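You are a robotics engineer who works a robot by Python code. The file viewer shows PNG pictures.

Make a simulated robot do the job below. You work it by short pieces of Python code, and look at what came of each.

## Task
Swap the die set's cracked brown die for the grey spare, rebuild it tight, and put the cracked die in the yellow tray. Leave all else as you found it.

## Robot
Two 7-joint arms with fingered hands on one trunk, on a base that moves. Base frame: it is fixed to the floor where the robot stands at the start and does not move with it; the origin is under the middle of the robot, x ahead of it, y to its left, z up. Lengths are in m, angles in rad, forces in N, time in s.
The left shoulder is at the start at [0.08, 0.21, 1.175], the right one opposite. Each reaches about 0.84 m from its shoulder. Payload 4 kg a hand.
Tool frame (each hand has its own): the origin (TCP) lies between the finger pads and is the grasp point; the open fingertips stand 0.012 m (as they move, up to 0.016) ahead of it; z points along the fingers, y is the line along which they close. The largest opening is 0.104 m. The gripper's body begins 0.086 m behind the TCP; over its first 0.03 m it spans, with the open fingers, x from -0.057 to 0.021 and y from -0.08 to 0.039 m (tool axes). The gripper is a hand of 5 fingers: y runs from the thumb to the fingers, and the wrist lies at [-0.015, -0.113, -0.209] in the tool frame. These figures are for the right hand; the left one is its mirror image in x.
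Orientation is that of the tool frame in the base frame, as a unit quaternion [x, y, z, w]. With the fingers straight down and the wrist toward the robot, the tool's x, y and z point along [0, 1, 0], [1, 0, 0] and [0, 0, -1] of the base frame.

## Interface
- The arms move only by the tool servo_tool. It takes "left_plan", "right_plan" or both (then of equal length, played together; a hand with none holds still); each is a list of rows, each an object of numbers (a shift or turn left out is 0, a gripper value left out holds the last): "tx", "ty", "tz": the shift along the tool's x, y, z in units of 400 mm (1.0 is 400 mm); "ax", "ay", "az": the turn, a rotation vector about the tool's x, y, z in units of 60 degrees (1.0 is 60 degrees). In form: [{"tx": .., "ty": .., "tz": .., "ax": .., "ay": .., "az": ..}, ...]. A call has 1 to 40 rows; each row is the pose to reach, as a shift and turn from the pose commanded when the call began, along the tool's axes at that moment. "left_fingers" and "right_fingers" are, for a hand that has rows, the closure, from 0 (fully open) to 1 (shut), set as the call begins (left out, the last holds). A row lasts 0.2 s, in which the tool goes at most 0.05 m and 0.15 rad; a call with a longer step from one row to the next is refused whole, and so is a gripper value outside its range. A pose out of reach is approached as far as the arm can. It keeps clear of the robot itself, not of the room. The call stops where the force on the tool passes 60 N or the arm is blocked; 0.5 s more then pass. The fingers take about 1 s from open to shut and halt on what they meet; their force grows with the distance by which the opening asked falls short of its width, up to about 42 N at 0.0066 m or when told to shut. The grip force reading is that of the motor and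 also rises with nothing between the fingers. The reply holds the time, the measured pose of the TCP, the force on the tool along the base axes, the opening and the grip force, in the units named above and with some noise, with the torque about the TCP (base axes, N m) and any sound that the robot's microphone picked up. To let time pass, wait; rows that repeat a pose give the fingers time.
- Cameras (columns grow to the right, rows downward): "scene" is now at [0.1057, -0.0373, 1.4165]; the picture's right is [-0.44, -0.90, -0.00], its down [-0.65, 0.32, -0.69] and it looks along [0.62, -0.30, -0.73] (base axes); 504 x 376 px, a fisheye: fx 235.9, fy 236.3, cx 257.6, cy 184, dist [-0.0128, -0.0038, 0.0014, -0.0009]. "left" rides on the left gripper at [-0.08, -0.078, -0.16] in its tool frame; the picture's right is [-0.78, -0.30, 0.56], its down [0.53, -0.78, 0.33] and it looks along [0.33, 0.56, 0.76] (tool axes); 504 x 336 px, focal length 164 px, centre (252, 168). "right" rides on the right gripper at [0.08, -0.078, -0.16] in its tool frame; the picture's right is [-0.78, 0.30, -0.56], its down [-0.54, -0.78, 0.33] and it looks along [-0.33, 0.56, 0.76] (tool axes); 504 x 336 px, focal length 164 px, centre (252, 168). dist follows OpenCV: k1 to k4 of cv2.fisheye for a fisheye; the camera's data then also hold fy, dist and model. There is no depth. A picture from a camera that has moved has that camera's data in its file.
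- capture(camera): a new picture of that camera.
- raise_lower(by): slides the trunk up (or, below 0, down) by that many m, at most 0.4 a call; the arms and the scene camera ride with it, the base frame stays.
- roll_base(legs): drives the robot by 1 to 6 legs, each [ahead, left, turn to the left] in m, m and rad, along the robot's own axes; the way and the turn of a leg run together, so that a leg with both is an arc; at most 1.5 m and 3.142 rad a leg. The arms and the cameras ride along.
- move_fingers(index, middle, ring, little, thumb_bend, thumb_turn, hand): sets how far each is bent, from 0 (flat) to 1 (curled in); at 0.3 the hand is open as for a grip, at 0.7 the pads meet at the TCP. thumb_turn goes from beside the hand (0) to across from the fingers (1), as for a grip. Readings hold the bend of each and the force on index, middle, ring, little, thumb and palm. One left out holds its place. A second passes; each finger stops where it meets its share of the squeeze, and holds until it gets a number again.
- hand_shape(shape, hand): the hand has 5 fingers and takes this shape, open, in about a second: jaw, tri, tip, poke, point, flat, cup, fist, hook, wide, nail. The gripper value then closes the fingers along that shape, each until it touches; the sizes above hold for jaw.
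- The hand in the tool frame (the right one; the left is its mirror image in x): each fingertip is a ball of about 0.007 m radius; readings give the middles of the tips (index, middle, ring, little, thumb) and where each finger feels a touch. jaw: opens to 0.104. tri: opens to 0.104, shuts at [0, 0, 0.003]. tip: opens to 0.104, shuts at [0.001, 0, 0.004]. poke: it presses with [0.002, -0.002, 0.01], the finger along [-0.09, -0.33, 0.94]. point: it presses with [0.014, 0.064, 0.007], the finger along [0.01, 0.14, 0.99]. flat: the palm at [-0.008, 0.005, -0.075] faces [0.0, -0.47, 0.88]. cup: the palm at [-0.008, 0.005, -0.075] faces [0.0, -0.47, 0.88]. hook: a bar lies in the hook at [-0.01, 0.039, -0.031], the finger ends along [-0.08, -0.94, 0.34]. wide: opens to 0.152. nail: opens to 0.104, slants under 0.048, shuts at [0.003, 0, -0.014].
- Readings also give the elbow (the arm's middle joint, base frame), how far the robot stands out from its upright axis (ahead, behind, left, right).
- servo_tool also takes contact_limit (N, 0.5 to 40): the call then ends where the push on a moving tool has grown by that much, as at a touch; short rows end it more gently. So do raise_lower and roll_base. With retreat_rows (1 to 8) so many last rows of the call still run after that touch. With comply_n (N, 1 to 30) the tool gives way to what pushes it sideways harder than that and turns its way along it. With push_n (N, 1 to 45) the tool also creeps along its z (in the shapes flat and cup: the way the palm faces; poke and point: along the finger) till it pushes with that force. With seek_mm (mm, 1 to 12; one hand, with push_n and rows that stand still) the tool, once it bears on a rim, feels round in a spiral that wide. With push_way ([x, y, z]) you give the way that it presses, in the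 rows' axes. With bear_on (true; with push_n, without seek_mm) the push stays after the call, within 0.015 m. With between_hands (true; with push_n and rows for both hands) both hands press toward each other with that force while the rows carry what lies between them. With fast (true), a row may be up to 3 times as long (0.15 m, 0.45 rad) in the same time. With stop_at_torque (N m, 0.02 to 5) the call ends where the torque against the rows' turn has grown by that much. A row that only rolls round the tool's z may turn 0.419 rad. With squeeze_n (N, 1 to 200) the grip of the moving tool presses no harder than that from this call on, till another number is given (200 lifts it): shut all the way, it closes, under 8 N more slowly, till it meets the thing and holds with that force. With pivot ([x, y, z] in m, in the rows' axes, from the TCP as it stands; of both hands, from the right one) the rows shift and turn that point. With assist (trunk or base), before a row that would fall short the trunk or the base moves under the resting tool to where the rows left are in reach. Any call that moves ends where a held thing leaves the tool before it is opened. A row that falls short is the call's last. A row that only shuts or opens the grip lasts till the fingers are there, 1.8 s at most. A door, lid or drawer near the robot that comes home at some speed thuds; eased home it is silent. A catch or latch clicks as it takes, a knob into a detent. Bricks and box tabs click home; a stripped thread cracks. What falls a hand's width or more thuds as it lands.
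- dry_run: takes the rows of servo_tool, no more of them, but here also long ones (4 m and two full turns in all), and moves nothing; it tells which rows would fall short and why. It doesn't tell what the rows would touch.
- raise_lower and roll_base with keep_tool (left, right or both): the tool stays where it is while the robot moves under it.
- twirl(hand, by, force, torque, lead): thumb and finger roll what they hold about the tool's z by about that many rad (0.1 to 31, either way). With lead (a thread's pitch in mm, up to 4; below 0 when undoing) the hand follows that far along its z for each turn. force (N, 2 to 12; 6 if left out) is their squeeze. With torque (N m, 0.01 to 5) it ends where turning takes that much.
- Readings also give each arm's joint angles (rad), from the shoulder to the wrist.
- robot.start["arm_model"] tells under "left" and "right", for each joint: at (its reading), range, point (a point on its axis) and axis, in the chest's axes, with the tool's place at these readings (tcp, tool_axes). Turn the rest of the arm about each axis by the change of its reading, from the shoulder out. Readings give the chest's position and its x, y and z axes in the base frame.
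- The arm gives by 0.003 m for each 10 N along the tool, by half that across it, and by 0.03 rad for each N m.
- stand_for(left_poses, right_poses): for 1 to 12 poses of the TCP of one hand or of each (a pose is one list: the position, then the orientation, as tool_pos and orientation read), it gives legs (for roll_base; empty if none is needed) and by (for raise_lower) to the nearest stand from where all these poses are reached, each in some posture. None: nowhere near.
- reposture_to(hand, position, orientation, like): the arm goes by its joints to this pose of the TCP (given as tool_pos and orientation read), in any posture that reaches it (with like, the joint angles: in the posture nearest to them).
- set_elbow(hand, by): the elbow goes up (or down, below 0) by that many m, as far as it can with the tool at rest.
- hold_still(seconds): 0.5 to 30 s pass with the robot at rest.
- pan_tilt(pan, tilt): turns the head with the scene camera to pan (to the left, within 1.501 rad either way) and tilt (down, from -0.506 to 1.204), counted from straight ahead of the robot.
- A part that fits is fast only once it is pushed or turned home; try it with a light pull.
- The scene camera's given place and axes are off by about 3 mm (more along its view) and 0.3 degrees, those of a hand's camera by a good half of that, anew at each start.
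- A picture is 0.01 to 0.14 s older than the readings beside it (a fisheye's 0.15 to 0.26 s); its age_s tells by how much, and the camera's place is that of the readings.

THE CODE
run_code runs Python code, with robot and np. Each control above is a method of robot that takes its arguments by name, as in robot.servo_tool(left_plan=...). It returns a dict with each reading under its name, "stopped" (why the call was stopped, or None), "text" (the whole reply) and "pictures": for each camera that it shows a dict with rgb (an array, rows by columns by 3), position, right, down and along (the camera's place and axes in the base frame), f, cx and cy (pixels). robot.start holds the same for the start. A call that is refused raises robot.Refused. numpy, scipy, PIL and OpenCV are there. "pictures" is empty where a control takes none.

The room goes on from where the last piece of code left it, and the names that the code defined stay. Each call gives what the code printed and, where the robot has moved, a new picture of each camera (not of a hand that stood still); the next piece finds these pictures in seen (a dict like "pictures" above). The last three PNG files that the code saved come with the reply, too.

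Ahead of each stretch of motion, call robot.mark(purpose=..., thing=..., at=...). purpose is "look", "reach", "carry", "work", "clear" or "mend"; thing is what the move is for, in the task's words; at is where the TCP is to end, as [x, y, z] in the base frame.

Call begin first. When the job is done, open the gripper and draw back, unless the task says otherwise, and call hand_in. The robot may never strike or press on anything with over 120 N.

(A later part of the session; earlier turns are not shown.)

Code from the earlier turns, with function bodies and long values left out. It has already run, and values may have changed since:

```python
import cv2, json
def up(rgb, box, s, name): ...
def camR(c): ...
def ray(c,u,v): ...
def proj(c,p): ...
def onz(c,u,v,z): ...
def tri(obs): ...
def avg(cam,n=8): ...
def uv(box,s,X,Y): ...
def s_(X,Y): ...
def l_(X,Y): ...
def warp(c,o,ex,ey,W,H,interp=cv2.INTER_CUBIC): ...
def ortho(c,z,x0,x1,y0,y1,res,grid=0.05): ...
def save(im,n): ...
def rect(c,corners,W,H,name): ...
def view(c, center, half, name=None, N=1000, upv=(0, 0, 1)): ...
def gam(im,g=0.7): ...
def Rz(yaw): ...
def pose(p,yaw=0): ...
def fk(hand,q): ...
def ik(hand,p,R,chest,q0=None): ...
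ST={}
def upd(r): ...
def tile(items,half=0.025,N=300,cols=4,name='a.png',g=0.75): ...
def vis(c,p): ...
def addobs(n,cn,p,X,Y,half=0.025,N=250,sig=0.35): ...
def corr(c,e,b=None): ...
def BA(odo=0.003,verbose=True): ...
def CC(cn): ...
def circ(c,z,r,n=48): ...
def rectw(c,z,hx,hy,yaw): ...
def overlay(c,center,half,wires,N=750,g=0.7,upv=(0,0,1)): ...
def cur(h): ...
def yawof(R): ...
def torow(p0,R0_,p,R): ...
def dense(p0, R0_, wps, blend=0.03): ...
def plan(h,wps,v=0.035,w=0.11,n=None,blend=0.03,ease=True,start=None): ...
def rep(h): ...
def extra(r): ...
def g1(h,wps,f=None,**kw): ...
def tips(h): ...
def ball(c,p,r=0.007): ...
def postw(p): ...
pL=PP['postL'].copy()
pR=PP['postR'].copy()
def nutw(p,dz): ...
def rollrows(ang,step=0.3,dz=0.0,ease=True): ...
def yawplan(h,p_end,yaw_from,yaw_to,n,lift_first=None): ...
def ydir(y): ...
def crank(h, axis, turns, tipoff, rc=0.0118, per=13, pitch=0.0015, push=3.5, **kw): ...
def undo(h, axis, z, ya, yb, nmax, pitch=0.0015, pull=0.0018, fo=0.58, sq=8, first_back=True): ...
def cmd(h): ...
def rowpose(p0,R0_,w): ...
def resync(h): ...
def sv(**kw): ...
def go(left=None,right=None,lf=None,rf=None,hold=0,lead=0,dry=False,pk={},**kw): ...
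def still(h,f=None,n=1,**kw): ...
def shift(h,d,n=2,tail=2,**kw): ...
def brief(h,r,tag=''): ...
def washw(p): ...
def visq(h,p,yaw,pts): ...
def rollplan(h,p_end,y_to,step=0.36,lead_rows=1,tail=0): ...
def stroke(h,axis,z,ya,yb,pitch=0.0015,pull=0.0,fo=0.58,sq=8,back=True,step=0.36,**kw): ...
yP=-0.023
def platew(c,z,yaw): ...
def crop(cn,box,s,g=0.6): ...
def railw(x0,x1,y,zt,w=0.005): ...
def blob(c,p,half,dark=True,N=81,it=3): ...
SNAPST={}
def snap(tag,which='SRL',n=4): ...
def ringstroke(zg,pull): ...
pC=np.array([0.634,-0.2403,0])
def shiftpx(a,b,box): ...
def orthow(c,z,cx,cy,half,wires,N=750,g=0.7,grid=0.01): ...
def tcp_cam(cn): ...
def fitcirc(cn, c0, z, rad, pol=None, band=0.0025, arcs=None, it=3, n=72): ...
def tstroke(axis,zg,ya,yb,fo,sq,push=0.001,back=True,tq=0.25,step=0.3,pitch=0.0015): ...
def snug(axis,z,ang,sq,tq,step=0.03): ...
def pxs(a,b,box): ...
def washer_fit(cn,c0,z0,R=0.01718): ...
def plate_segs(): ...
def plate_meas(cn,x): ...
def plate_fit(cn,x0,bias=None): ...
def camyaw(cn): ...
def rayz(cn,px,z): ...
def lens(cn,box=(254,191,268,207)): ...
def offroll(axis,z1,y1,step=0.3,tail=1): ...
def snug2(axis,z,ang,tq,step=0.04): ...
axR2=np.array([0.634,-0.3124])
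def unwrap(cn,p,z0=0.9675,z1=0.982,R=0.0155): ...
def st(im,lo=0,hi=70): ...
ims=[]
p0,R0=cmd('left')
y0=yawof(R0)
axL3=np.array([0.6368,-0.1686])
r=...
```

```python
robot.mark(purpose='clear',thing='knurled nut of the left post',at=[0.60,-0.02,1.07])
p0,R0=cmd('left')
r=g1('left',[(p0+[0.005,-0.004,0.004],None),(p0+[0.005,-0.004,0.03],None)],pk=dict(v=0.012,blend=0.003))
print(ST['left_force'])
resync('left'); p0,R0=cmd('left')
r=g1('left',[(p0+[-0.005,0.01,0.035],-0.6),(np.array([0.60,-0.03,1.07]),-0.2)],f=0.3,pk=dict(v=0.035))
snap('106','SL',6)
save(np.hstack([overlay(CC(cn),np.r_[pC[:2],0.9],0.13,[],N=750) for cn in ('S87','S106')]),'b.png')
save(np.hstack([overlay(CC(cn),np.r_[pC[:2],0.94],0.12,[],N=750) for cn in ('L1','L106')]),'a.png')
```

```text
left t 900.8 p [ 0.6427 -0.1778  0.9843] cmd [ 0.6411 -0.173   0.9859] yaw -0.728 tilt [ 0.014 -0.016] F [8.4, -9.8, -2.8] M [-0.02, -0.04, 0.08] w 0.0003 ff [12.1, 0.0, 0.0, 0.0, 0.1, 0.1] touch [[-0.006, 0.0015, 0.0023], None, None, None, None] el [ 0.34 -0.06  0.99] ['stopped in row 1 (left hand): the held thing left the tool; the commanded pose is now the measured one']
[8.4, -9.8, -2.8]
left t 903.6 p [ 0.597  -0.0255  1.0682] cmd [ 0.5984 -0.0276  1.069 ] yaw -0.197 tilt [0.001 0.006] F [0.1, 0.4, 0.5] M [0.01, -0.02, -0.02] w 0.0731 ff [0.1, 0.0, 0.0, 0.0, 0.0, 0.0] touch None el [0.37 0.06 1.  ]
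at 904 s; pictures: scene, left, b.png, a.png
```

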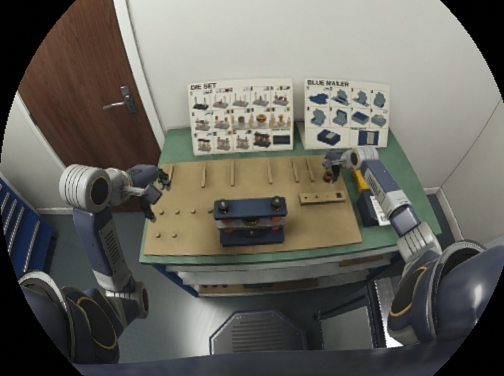

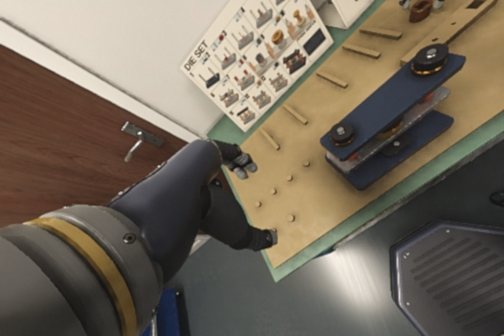

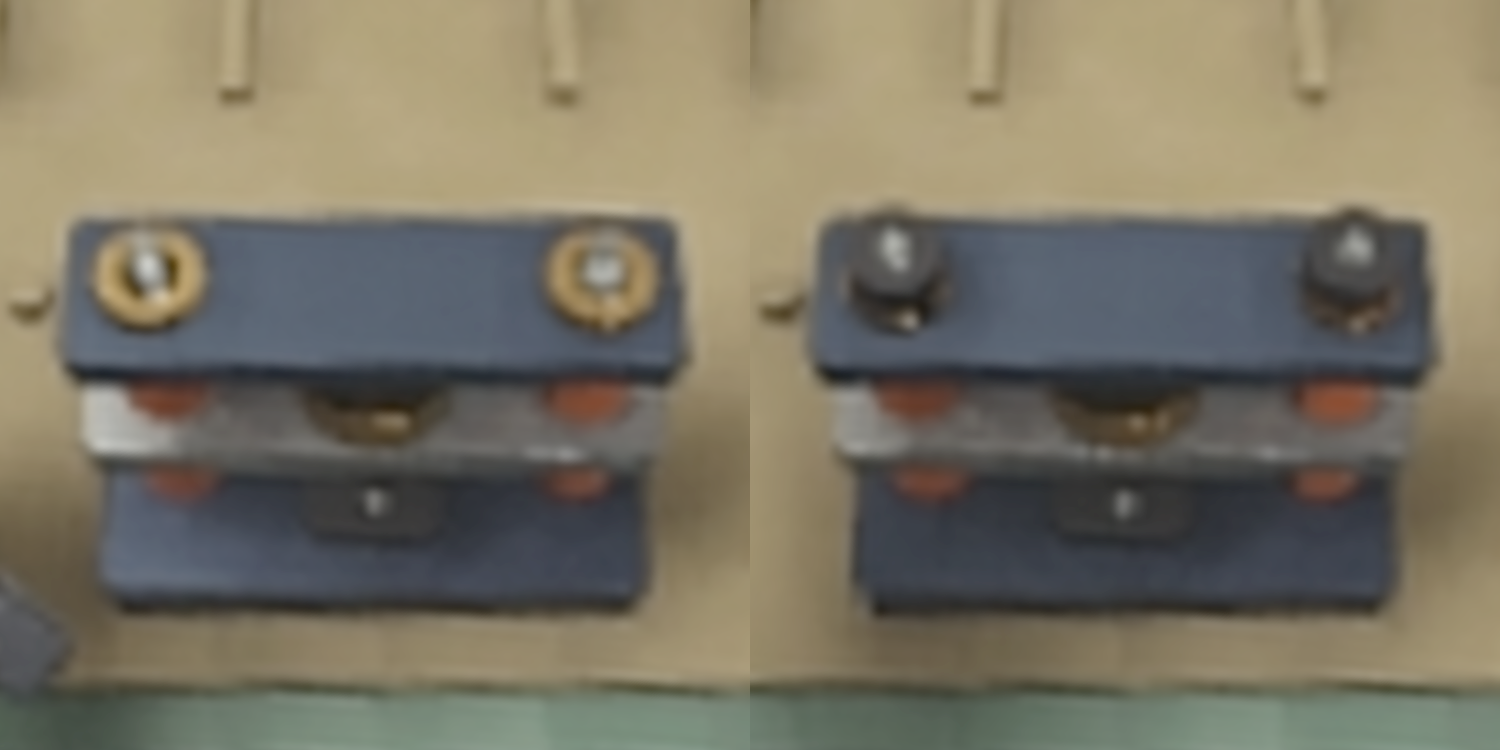

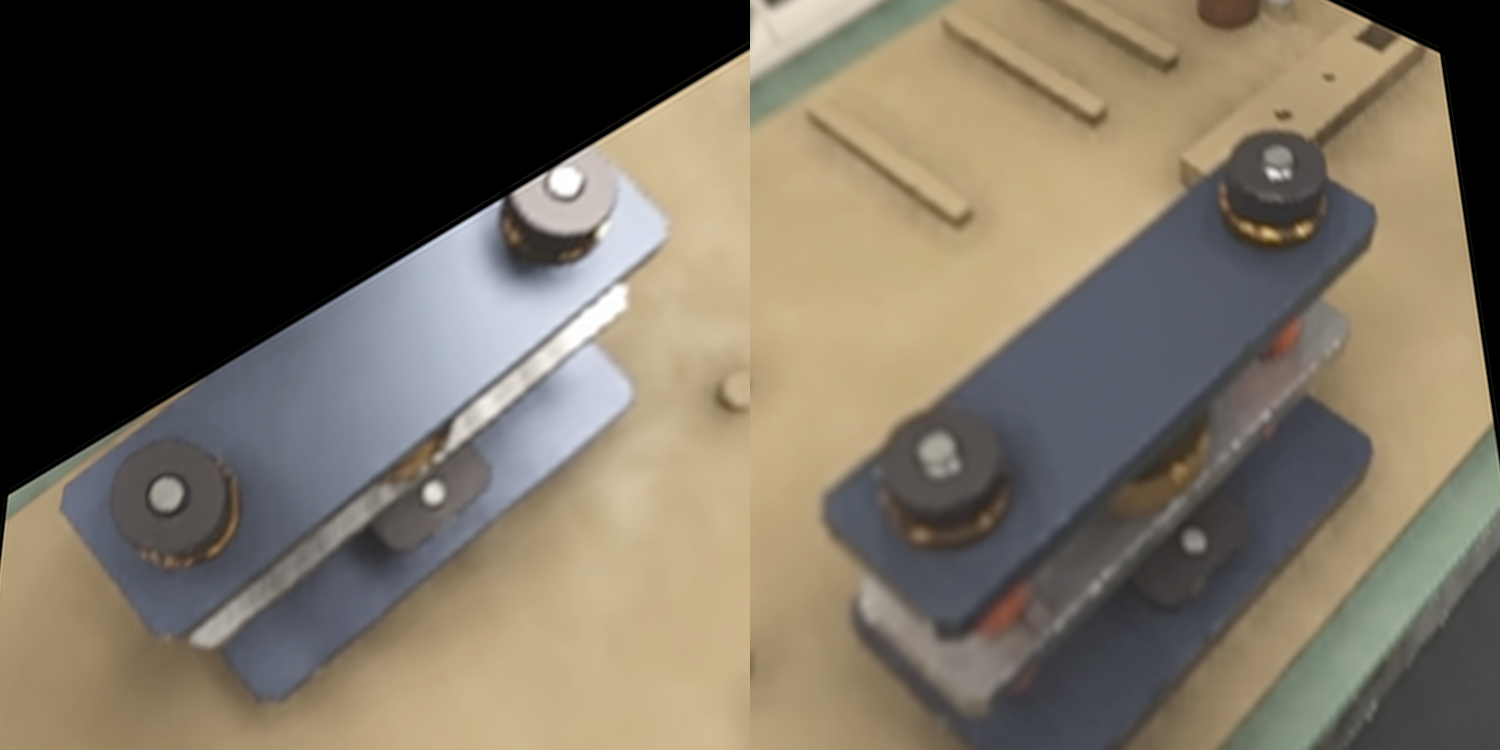

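```python
snap('107','R',4)
ims=[]
for cn in ['L104','L105','L93']:
    ims.append(gam(ortho(CC(cn),0.845,0.66,0.92,-0.83,-0.57,0.0005,grid=0.02),0.7))
save(np.hstack(ims),'a.png')
ims=[]
for cn in ['S0','S1','S21']:
    ims.append(gam(ortho(CC(cn),0.845,0.66,0.92,-0.83,-0.57,0.0005,grid=0.02),0.7))
save(np.hstack(ims),'b.png')
c=CC('R107'); t=tcp_cam('R107'); print(t,cmd('right'),tips('right'))
f=fitcirc('R107',(0.82,-0.549),0.841,0.0185,band=0.003); print(f)
save(overlay(c,(0.82,-0.549,0.83),0.05,[circ(f[0],0.841,0.0187),circ(f[0],0.814,0.0187),circ(t,0.841,0.002)],N=750,g=0.5),'c.png')
```

```text
[ 0.8187 -0.5477  0.8412] (array([ 0.82  , -0.5488,  0.8418]), Rotation.from_matrix(array([[-0.1002,  0.995 ,  0.0037],
                            [ 0.995 ,  0.1002, -0.001 ],
                            [-0.0014,  0.0036, -1.    ]]))) [[ 0.8507 -0.5455  0.8368]
 [ 0.8175 -0.5578  0.8876]
 [ 0.8161 -0.5744  0.8956]
 [ 0.815  -0.5853  0.9027]
 [ 0.788  -0.5516  0.8373]]
(array([ 0.8218, -0.5532]), np.float64(0.01707616633110332), np.float64(0.9398932657991975))
at 904 s; pictures: a.png, b.png, c.png
```

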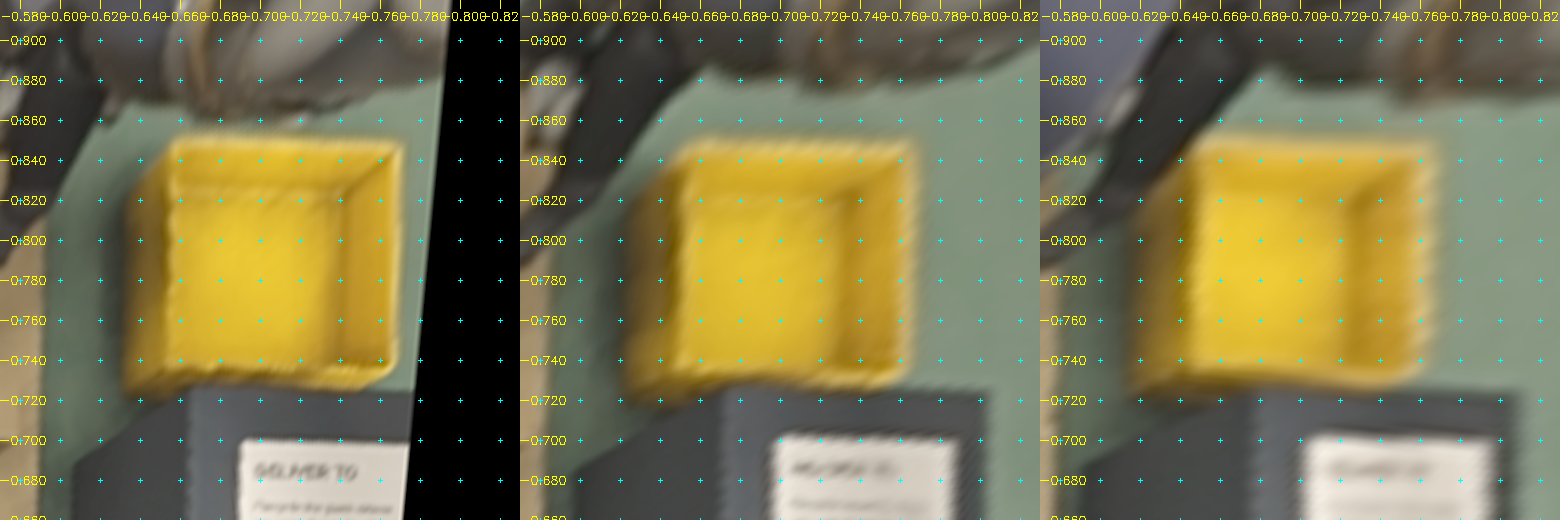

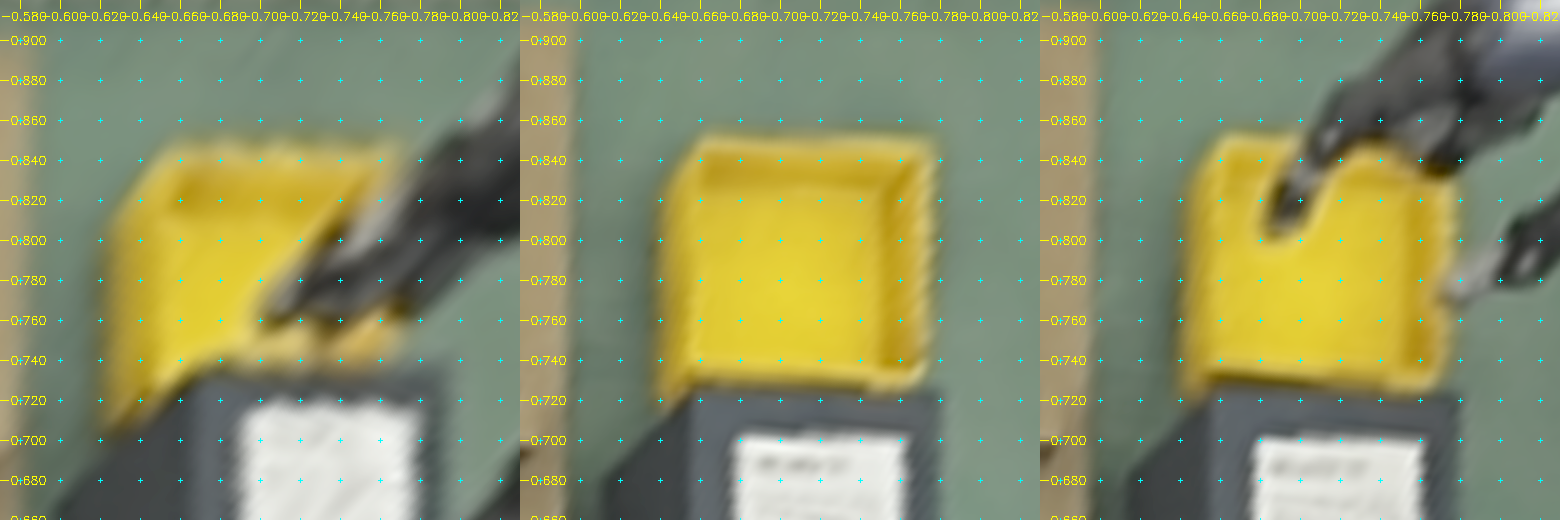

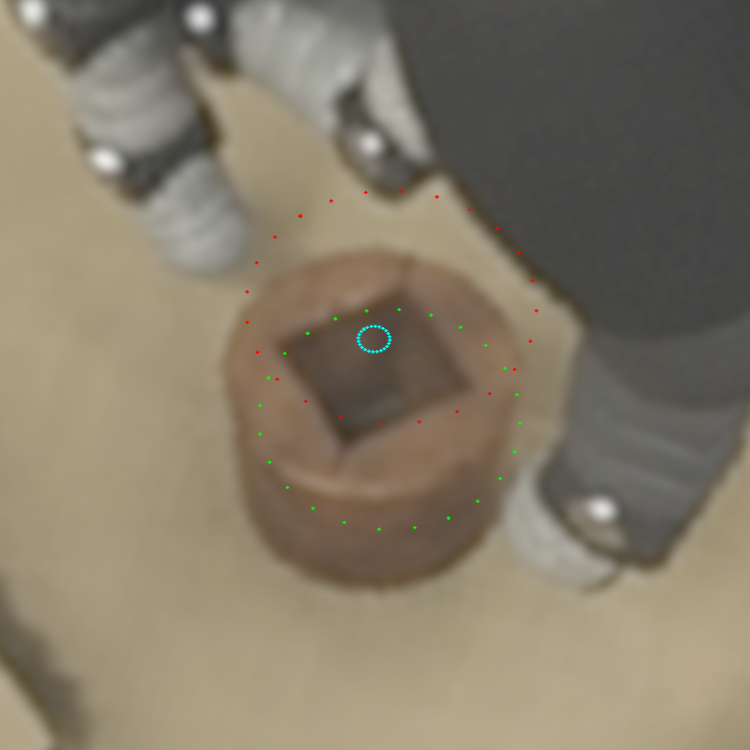

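```python
f=fitcirc('R107',(0.817,-0.544),0.841,0.0187,band=0.003); print(f, f[0]-t[:2])
f2=fitcirc('R107',f[0],0.814,0.0187,band=0.003,arcs=[(70,200)]); print(f2)
save(overlay(CC('R107'),(0.82,-0.549,0.83),0.05,[circ(f[0],0.841,f[1]),circ(f[0],0.814,f[1]),circ(t,0.841,0.002)],N=750,g=0.5),'c.png')
go(right=[(np.array([0.818,-0.548,0.9]),0.05),(np.array([0.794,-0.718,0.9]),-0.3),(np.array([0.794,-0.718,0.83]),-0.3)],dry=True)
```

```text
(array([ 0.8156, -0.5447]), np.float64(0.01884774742712688), np.float64(0.1617891955048832)) [-0.0031  0.0029]
(array([ 0.8161, -0.5453]), np.float64(0.01868157738105117), np.float64(0.11096713434752457))
11 every row is in reach
right fingertips at the last pose, as now bent (base frame): [[0.823, -0.728, 0.826], [0.787, -0.726, 0.877], [0.78, -0.74, 0.885], [0.775, -0.75, 0.892], [0.762, -0.709, 0.827]]
at 904 s; pictures: scene, c.png
```

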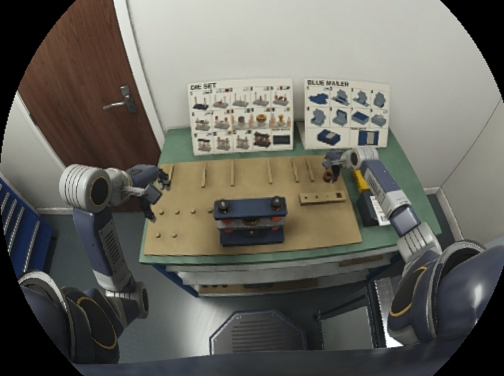

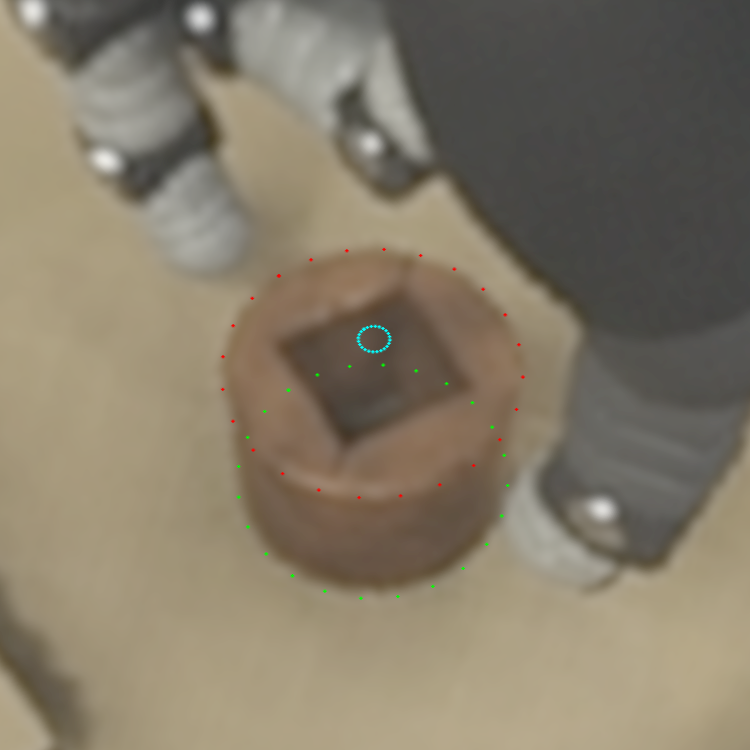

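```python
p0,R0=cmd('right'); y0=yawof(R0); tgt=p0[:2]+[-0.0022,0.0024]
robot.mark(purpose='reach',thing='cracked brown die',at=[float(tgt[0]),float(tgt[1]),0.835])
r=g1('right',[(np.r_[tgt,0.835],y0)],pk=dict(v=0.006))
r=still('right',f=1.0,n=3,squeeze_n=14)
assert ST['right_gripper_width']>0.028 and ST['right_finger forces'][0]>6
robot.mark(purpose='carry',thing='cracked brown die',at=[0.794,-0.718,0.835])
r=g1('right',[(np.r_[tgt,0.895],y0-0.05),(np.array([0.794,-0.718,0.895]),-0.3),(np.array([0.794,-0.718,0.868]),-0.3)],pk=dict(v=0.028,blend=0.025))
snap('108','SR',4)
save(crop('R108',(130,70,380,320),3),'a.png')
save(gam(ortho(CC('R108'),0.84,0.68,0.90,-0.83,-0.61,0.0003,grid=0.02),0.7),'b.png')
```

```text
right t 904.9 p [ 0.8187 -0.5454  0.835 ] cmd [ 0.8181 -0.5461  0.835 ] yaw 0.100 tilt [ 0.004 -0.001] F [0.9, 0.1, 0.6] M [-0.02, 0.0, 0.01] w 0.0495 ff [0.0, 0.0, 0.1, 0.0, 0.0, 0.0] touch None el [ 0.41 -0.61  1.08] 
right t 906.8 p [ 0.8179 -0.547   0.8356] cmd [ 0.818  -0.5464  0.8352] yaw 0.100 tilt [ 0.004 -0.001] F [0.55, 0.04, 0.04] M [0.01, 0.03, -0.03] w 0.0324 ff [13.1, 0.0, 0.1, 0.0, 12.5, 0.0] touch [[0.0017, 0.0189, 0.0036], None, None, None, [0.0002, -0.0182, 0.0031]] el [ 0.41 -0.61  1.08] 
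right t 910.3 p [ 0.7948 -0.7186  0.8668] cmd [ 0.7941 -0.7181  0.868 ] yaw -0.299 tilt [-0.003  0.   ] F [0.0, -0.4, -3.0] M [0.02, 0.02, -0.04] w 0.0322 ff [12.3, 0.1, 0.1, 0.0, 12.3, 0.0] touch [[0.0008, 0.0183, 0.005], None, None, None, [0.0001, -0.0182, 0.0028]] el [ 0.38 -0.64  1.09]
at 910 s; pictures: scene, right, a.png, b.png
```

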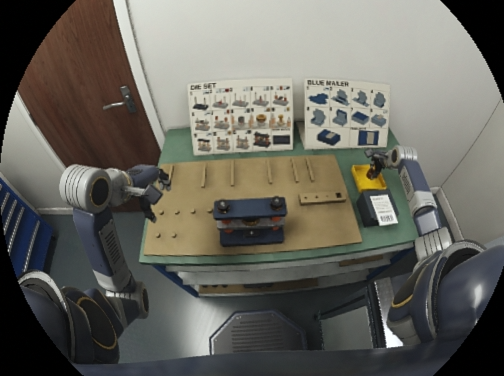

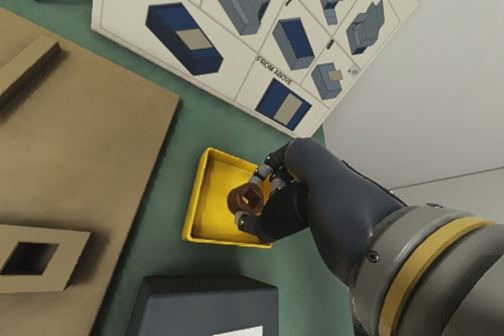

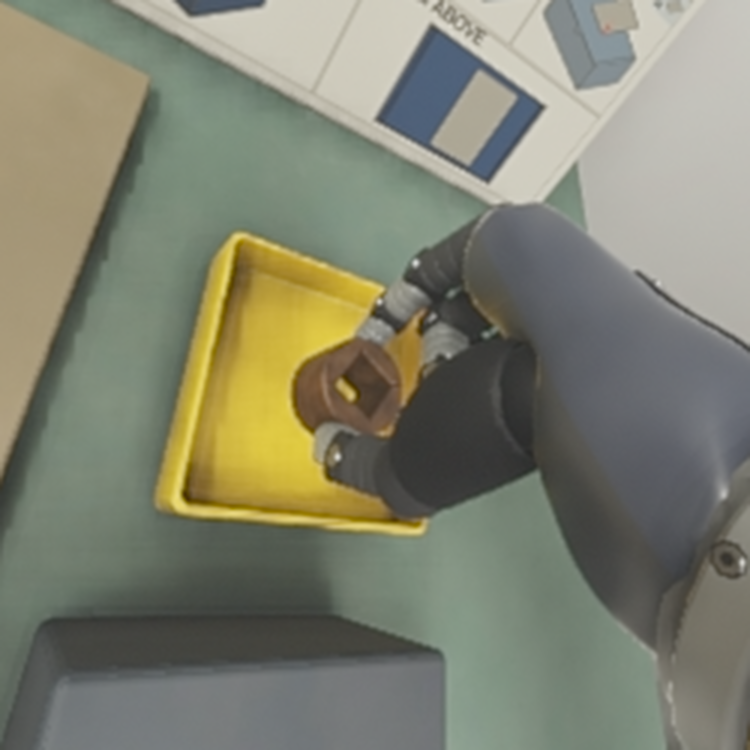

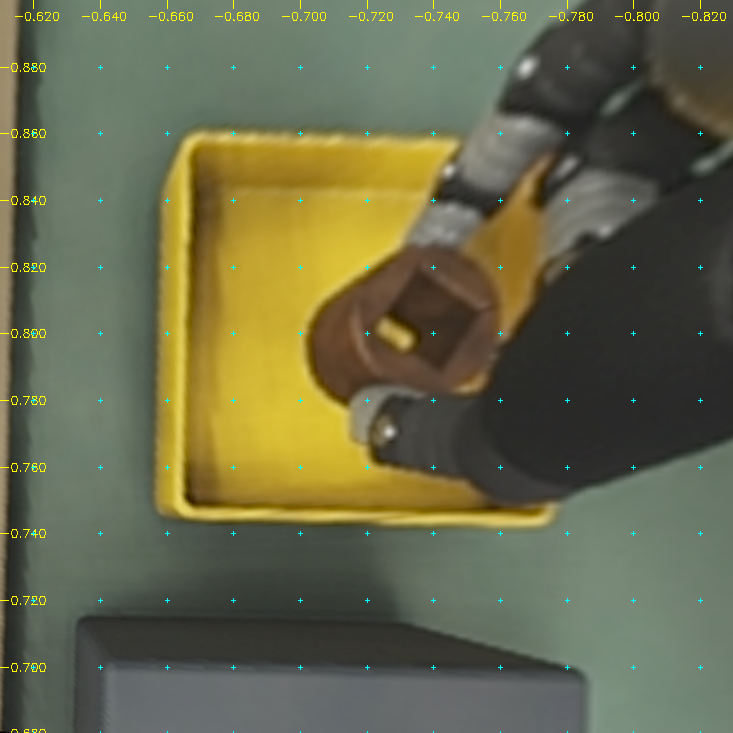

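```python
r=g1('right',[(np.array([0.801,-0.720,0.855]),-0.3),(np.array([0.801,-0.720,0.826]),-0.3)],pk=dict(v=0.004,blend=0.005,ease=False),contact_limit=4.5)
snap('109','R',4)
save(crop('R109',(130,70,380,320),3),'a.png')
```

```text
right t 912.8 p [ 0.8026 -0.7207  0.8283] cmd [ 0.8015 -0.7202  0.8268] yaw -0.299 tilt [0. 0.] F [-0.1, -0.2, 0.0] M [0.0, -0.05, 0.02] w 0.0308 ff [13.2, 0.0, 0.0, 0.0, 13.0, 0.1] touch [[0.0, 0.0193, 0.0036], None, None, None, [0.0011, -0.018, 0.0031]] el [ 0.4  -0.63  1.09]
at 913 s; pictures: scene, right, a.png
```

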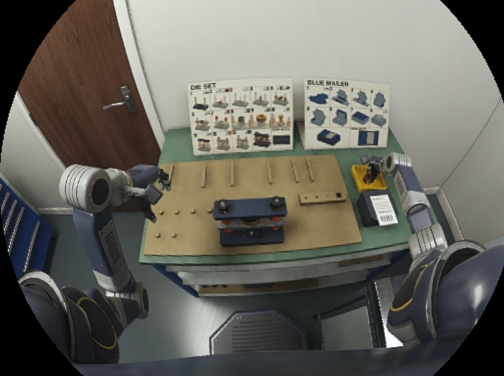

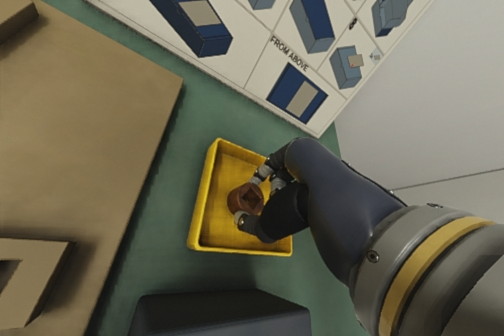

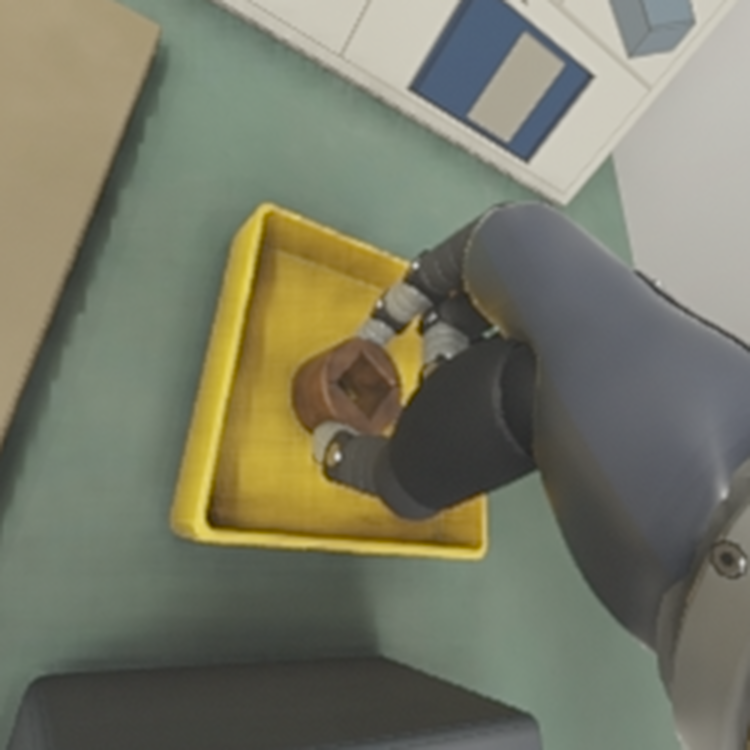

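```python
robot.mark(purpose='clear',thing='cracked brown die',at=[0.74,-0.68,1.02])
p0,R0=cmd('right')
r=g1('right',[(np.r_[p0[:2],0.92],-0.3),(np.array([0.74,-0.68,1.02]),-0.15)],f=0.46,lead=3,pk=dict(v=0.03,blend=0.03))
snap('110','SRL',6)
save(np.vstack([crop(cn,(125,70,425,270),4,g=0.8) for cn in ('S1','S110')]),'a.png')
save(crop('R110',(0,0,504,336),2.5,g=0.7),'b.png')
```

```text
right t 916.7 p [ 0.7396 -0.6802  1.0204] cmd [ 0.7399 -0.6801  1.0201] yaw -0.156 tilt [0.    0.003] F [0.1, 0.2, 0.3] M [-0.01, 0.03, -0.01] w 0.0578 ff [0.1, 0.0, 0.1, 0.1, 0.0, 0.1] touch None el [ 0.34 -0.68  1.12]
at 917 s; pictures: scene, right, a.png, b.png
```

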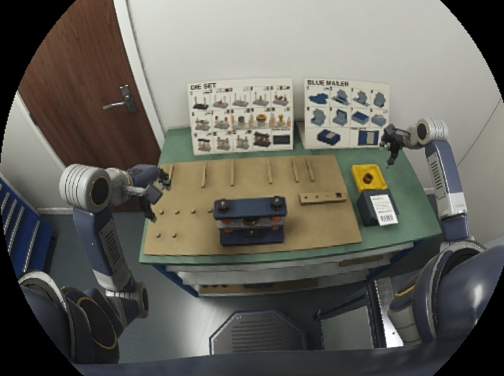

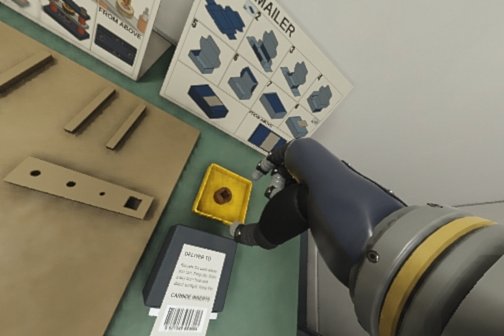

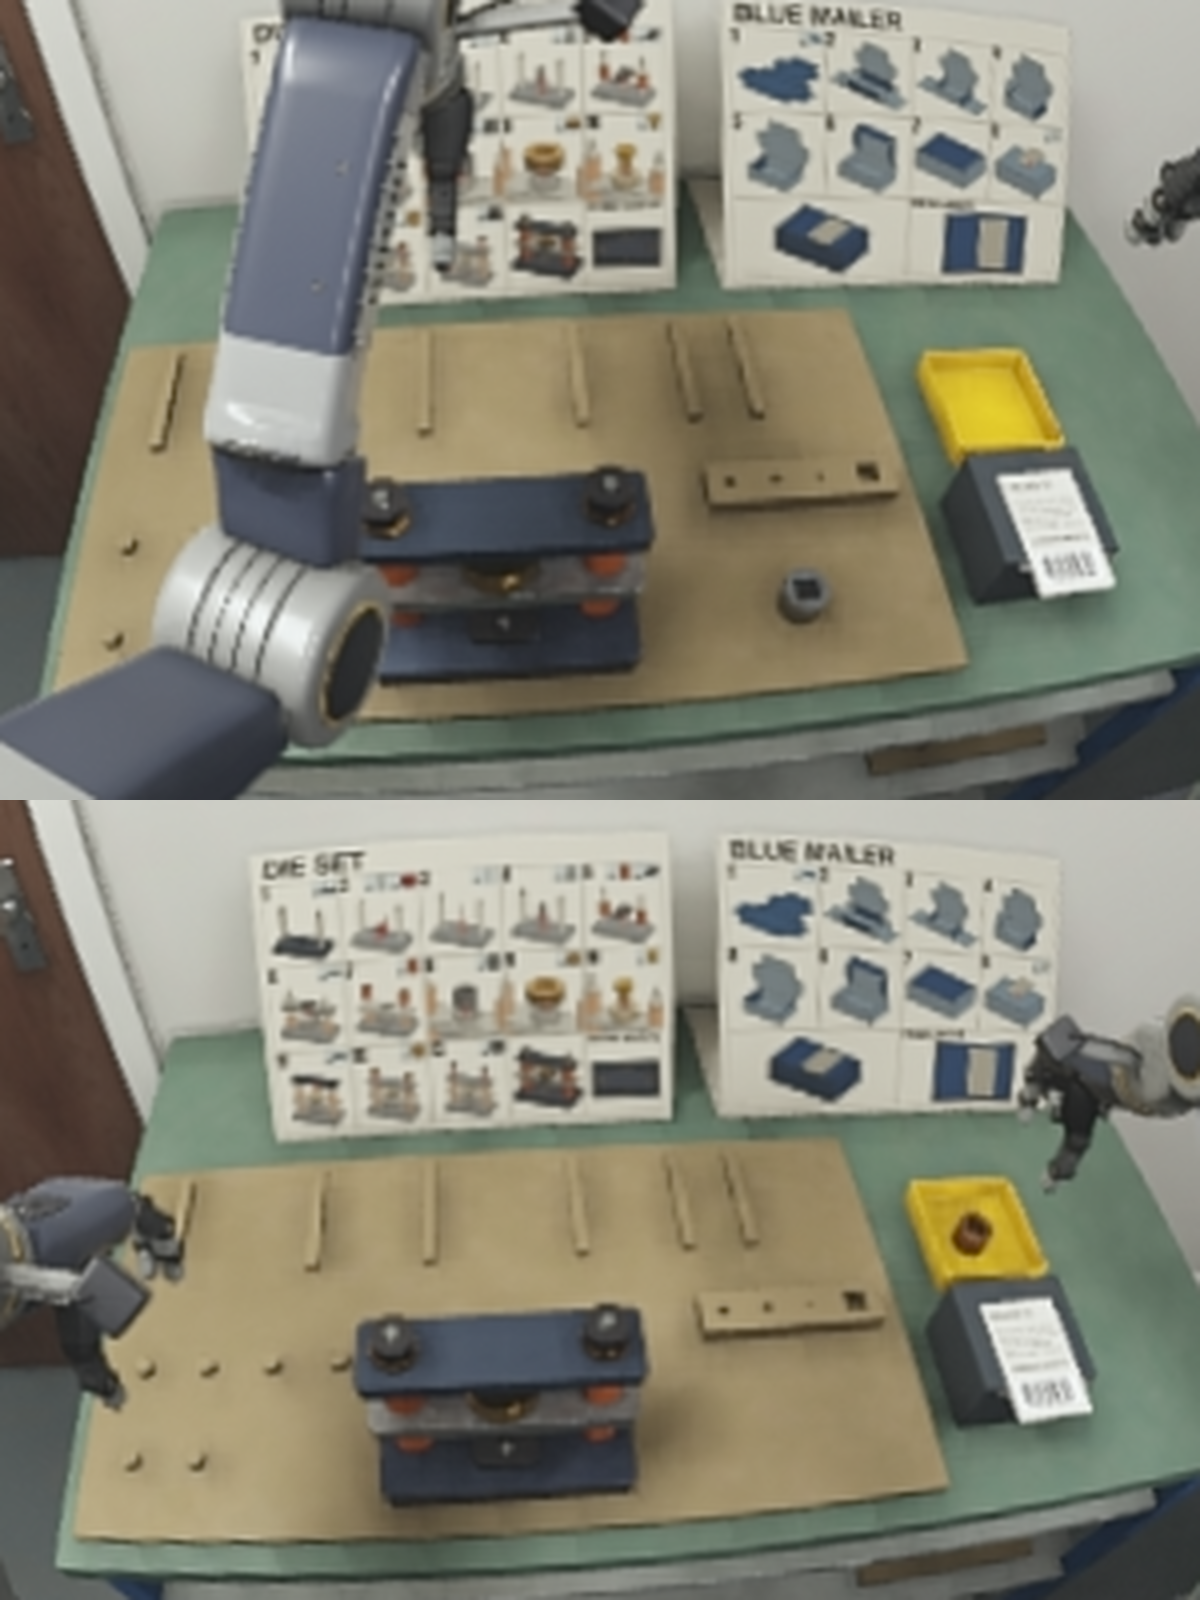

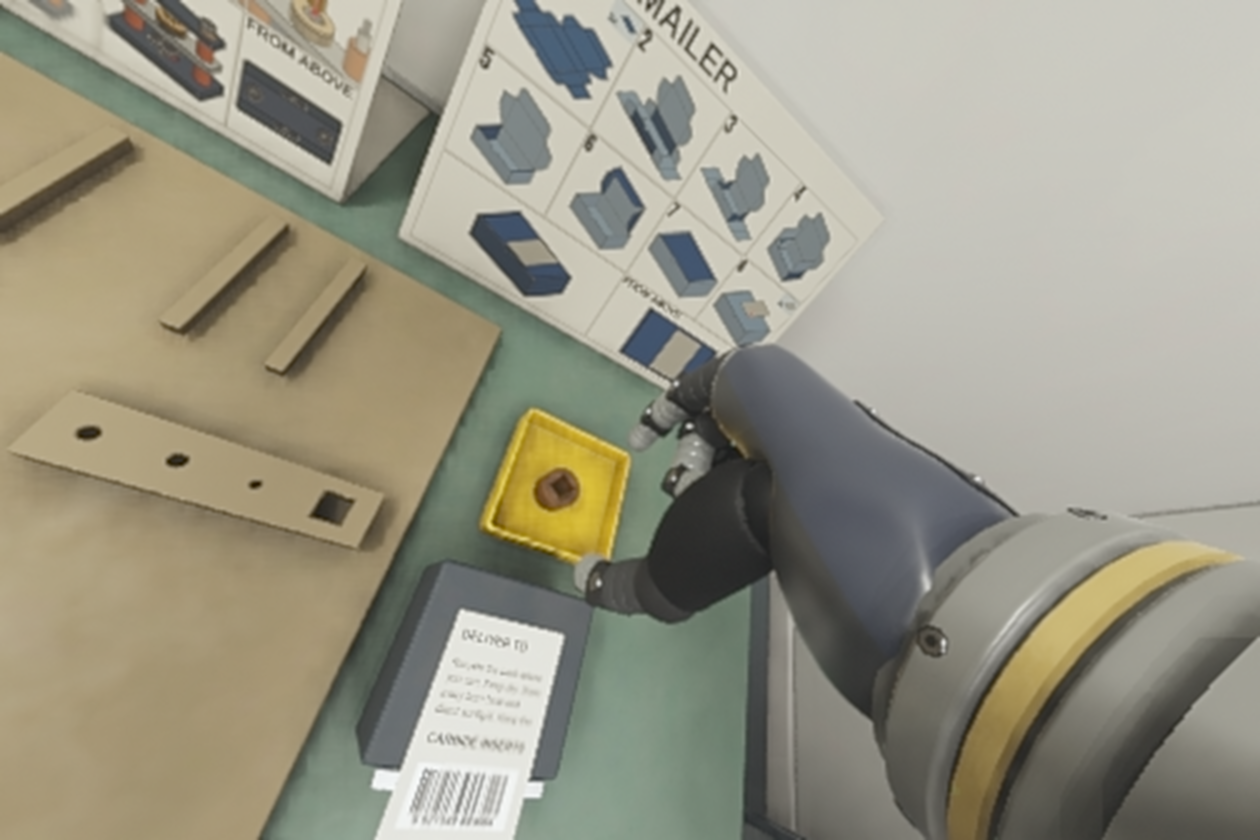

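```python
W=lambda p:[circ(p,0.9854,0.0045),circ(p,0.9805,0.0155),circ(p,0.9595,0.0172)]
top=[overlay(CC(cn),np.r_[p[:2],0.972],0.032,W(p),N=480,g=0.45) for cn,p in (('L2',pL),('L110',pL),('S1',pR))]
bot=[overlay(CC(cn),np.r_[p[:2],0.972],0.032,W(p),N=480,g=0.45) for cn,p in (('L16',pR),('L104',pR),('S110',pR))]
save(np.vstack([np.hstack(top),np.hstack(bot)]),'a.png')
save(np.hstack([overlay(CC(cn),np.r_[pC[:2],0.9],0.13,[rectw(pC,0.9595,0.0265,0.099,yP)],N=750) for cn in ('S1','S110')]),'b.png')
print(ST['left_force'],ST['right_force'],ST['left_gripper_width'],ST['right_gripper_width'])
```

```text
[1.4, 1.2, 0.7] [0.1, 0.2, 0.3] 0.0731 0.0578
at 917 s; pictures: a.png, b.png
```

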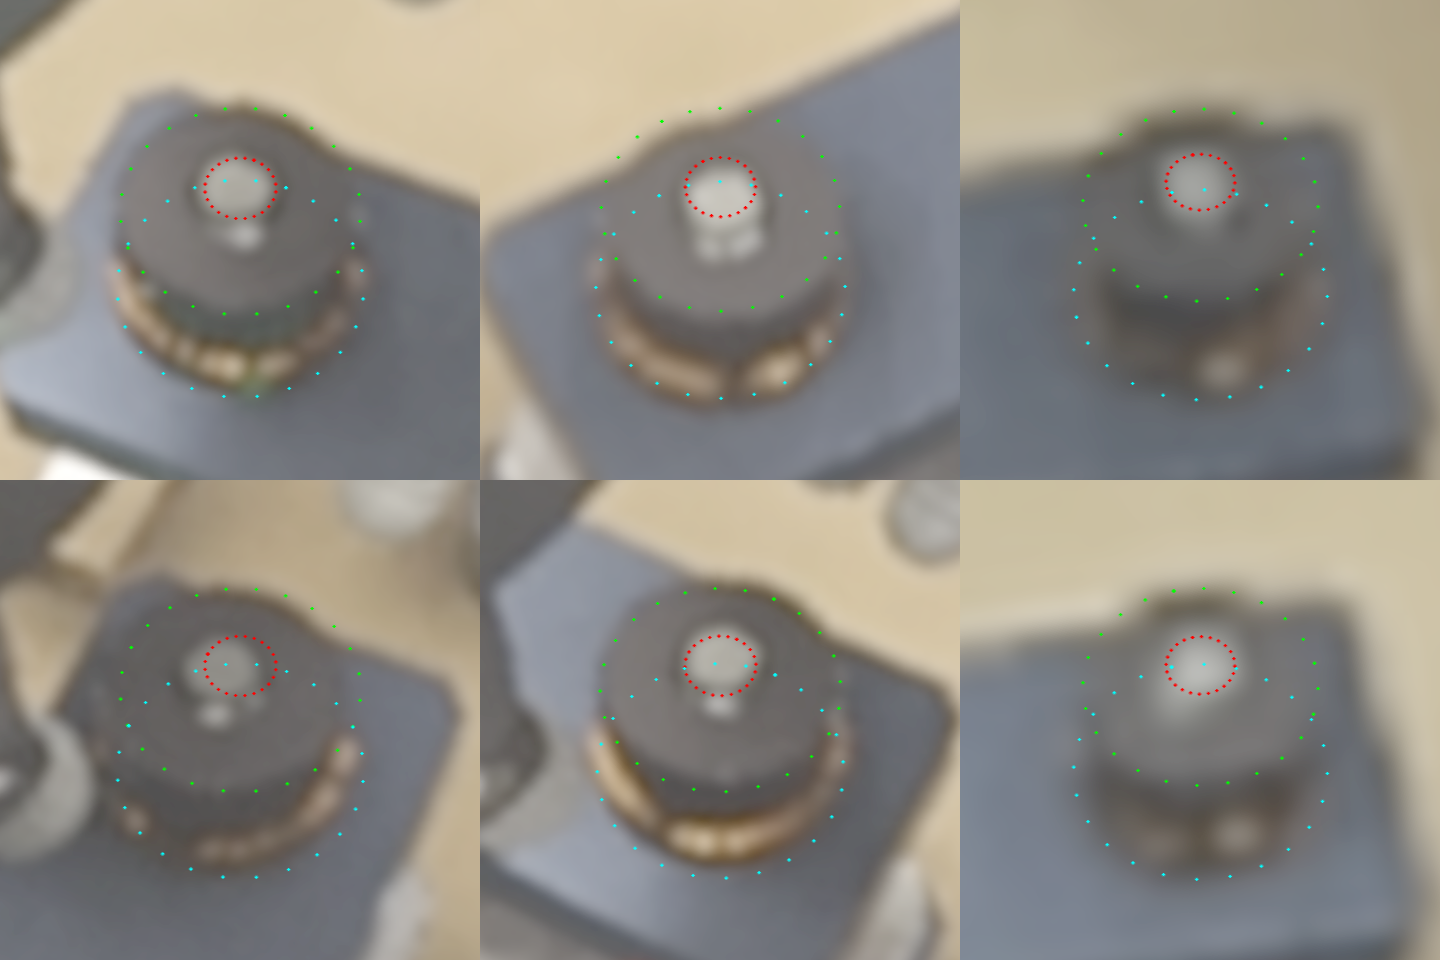

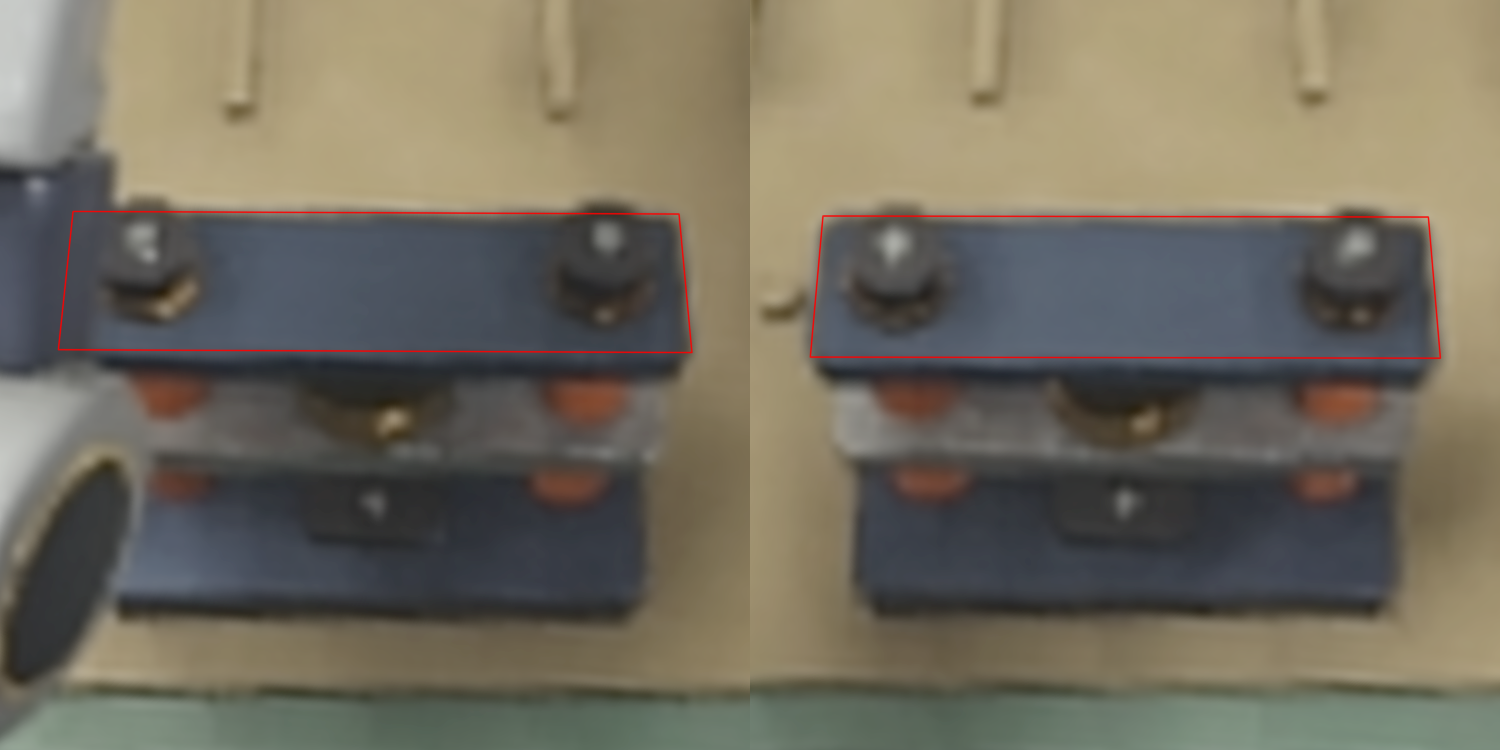

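Request:
hand_in()

```text
Handed in.
```

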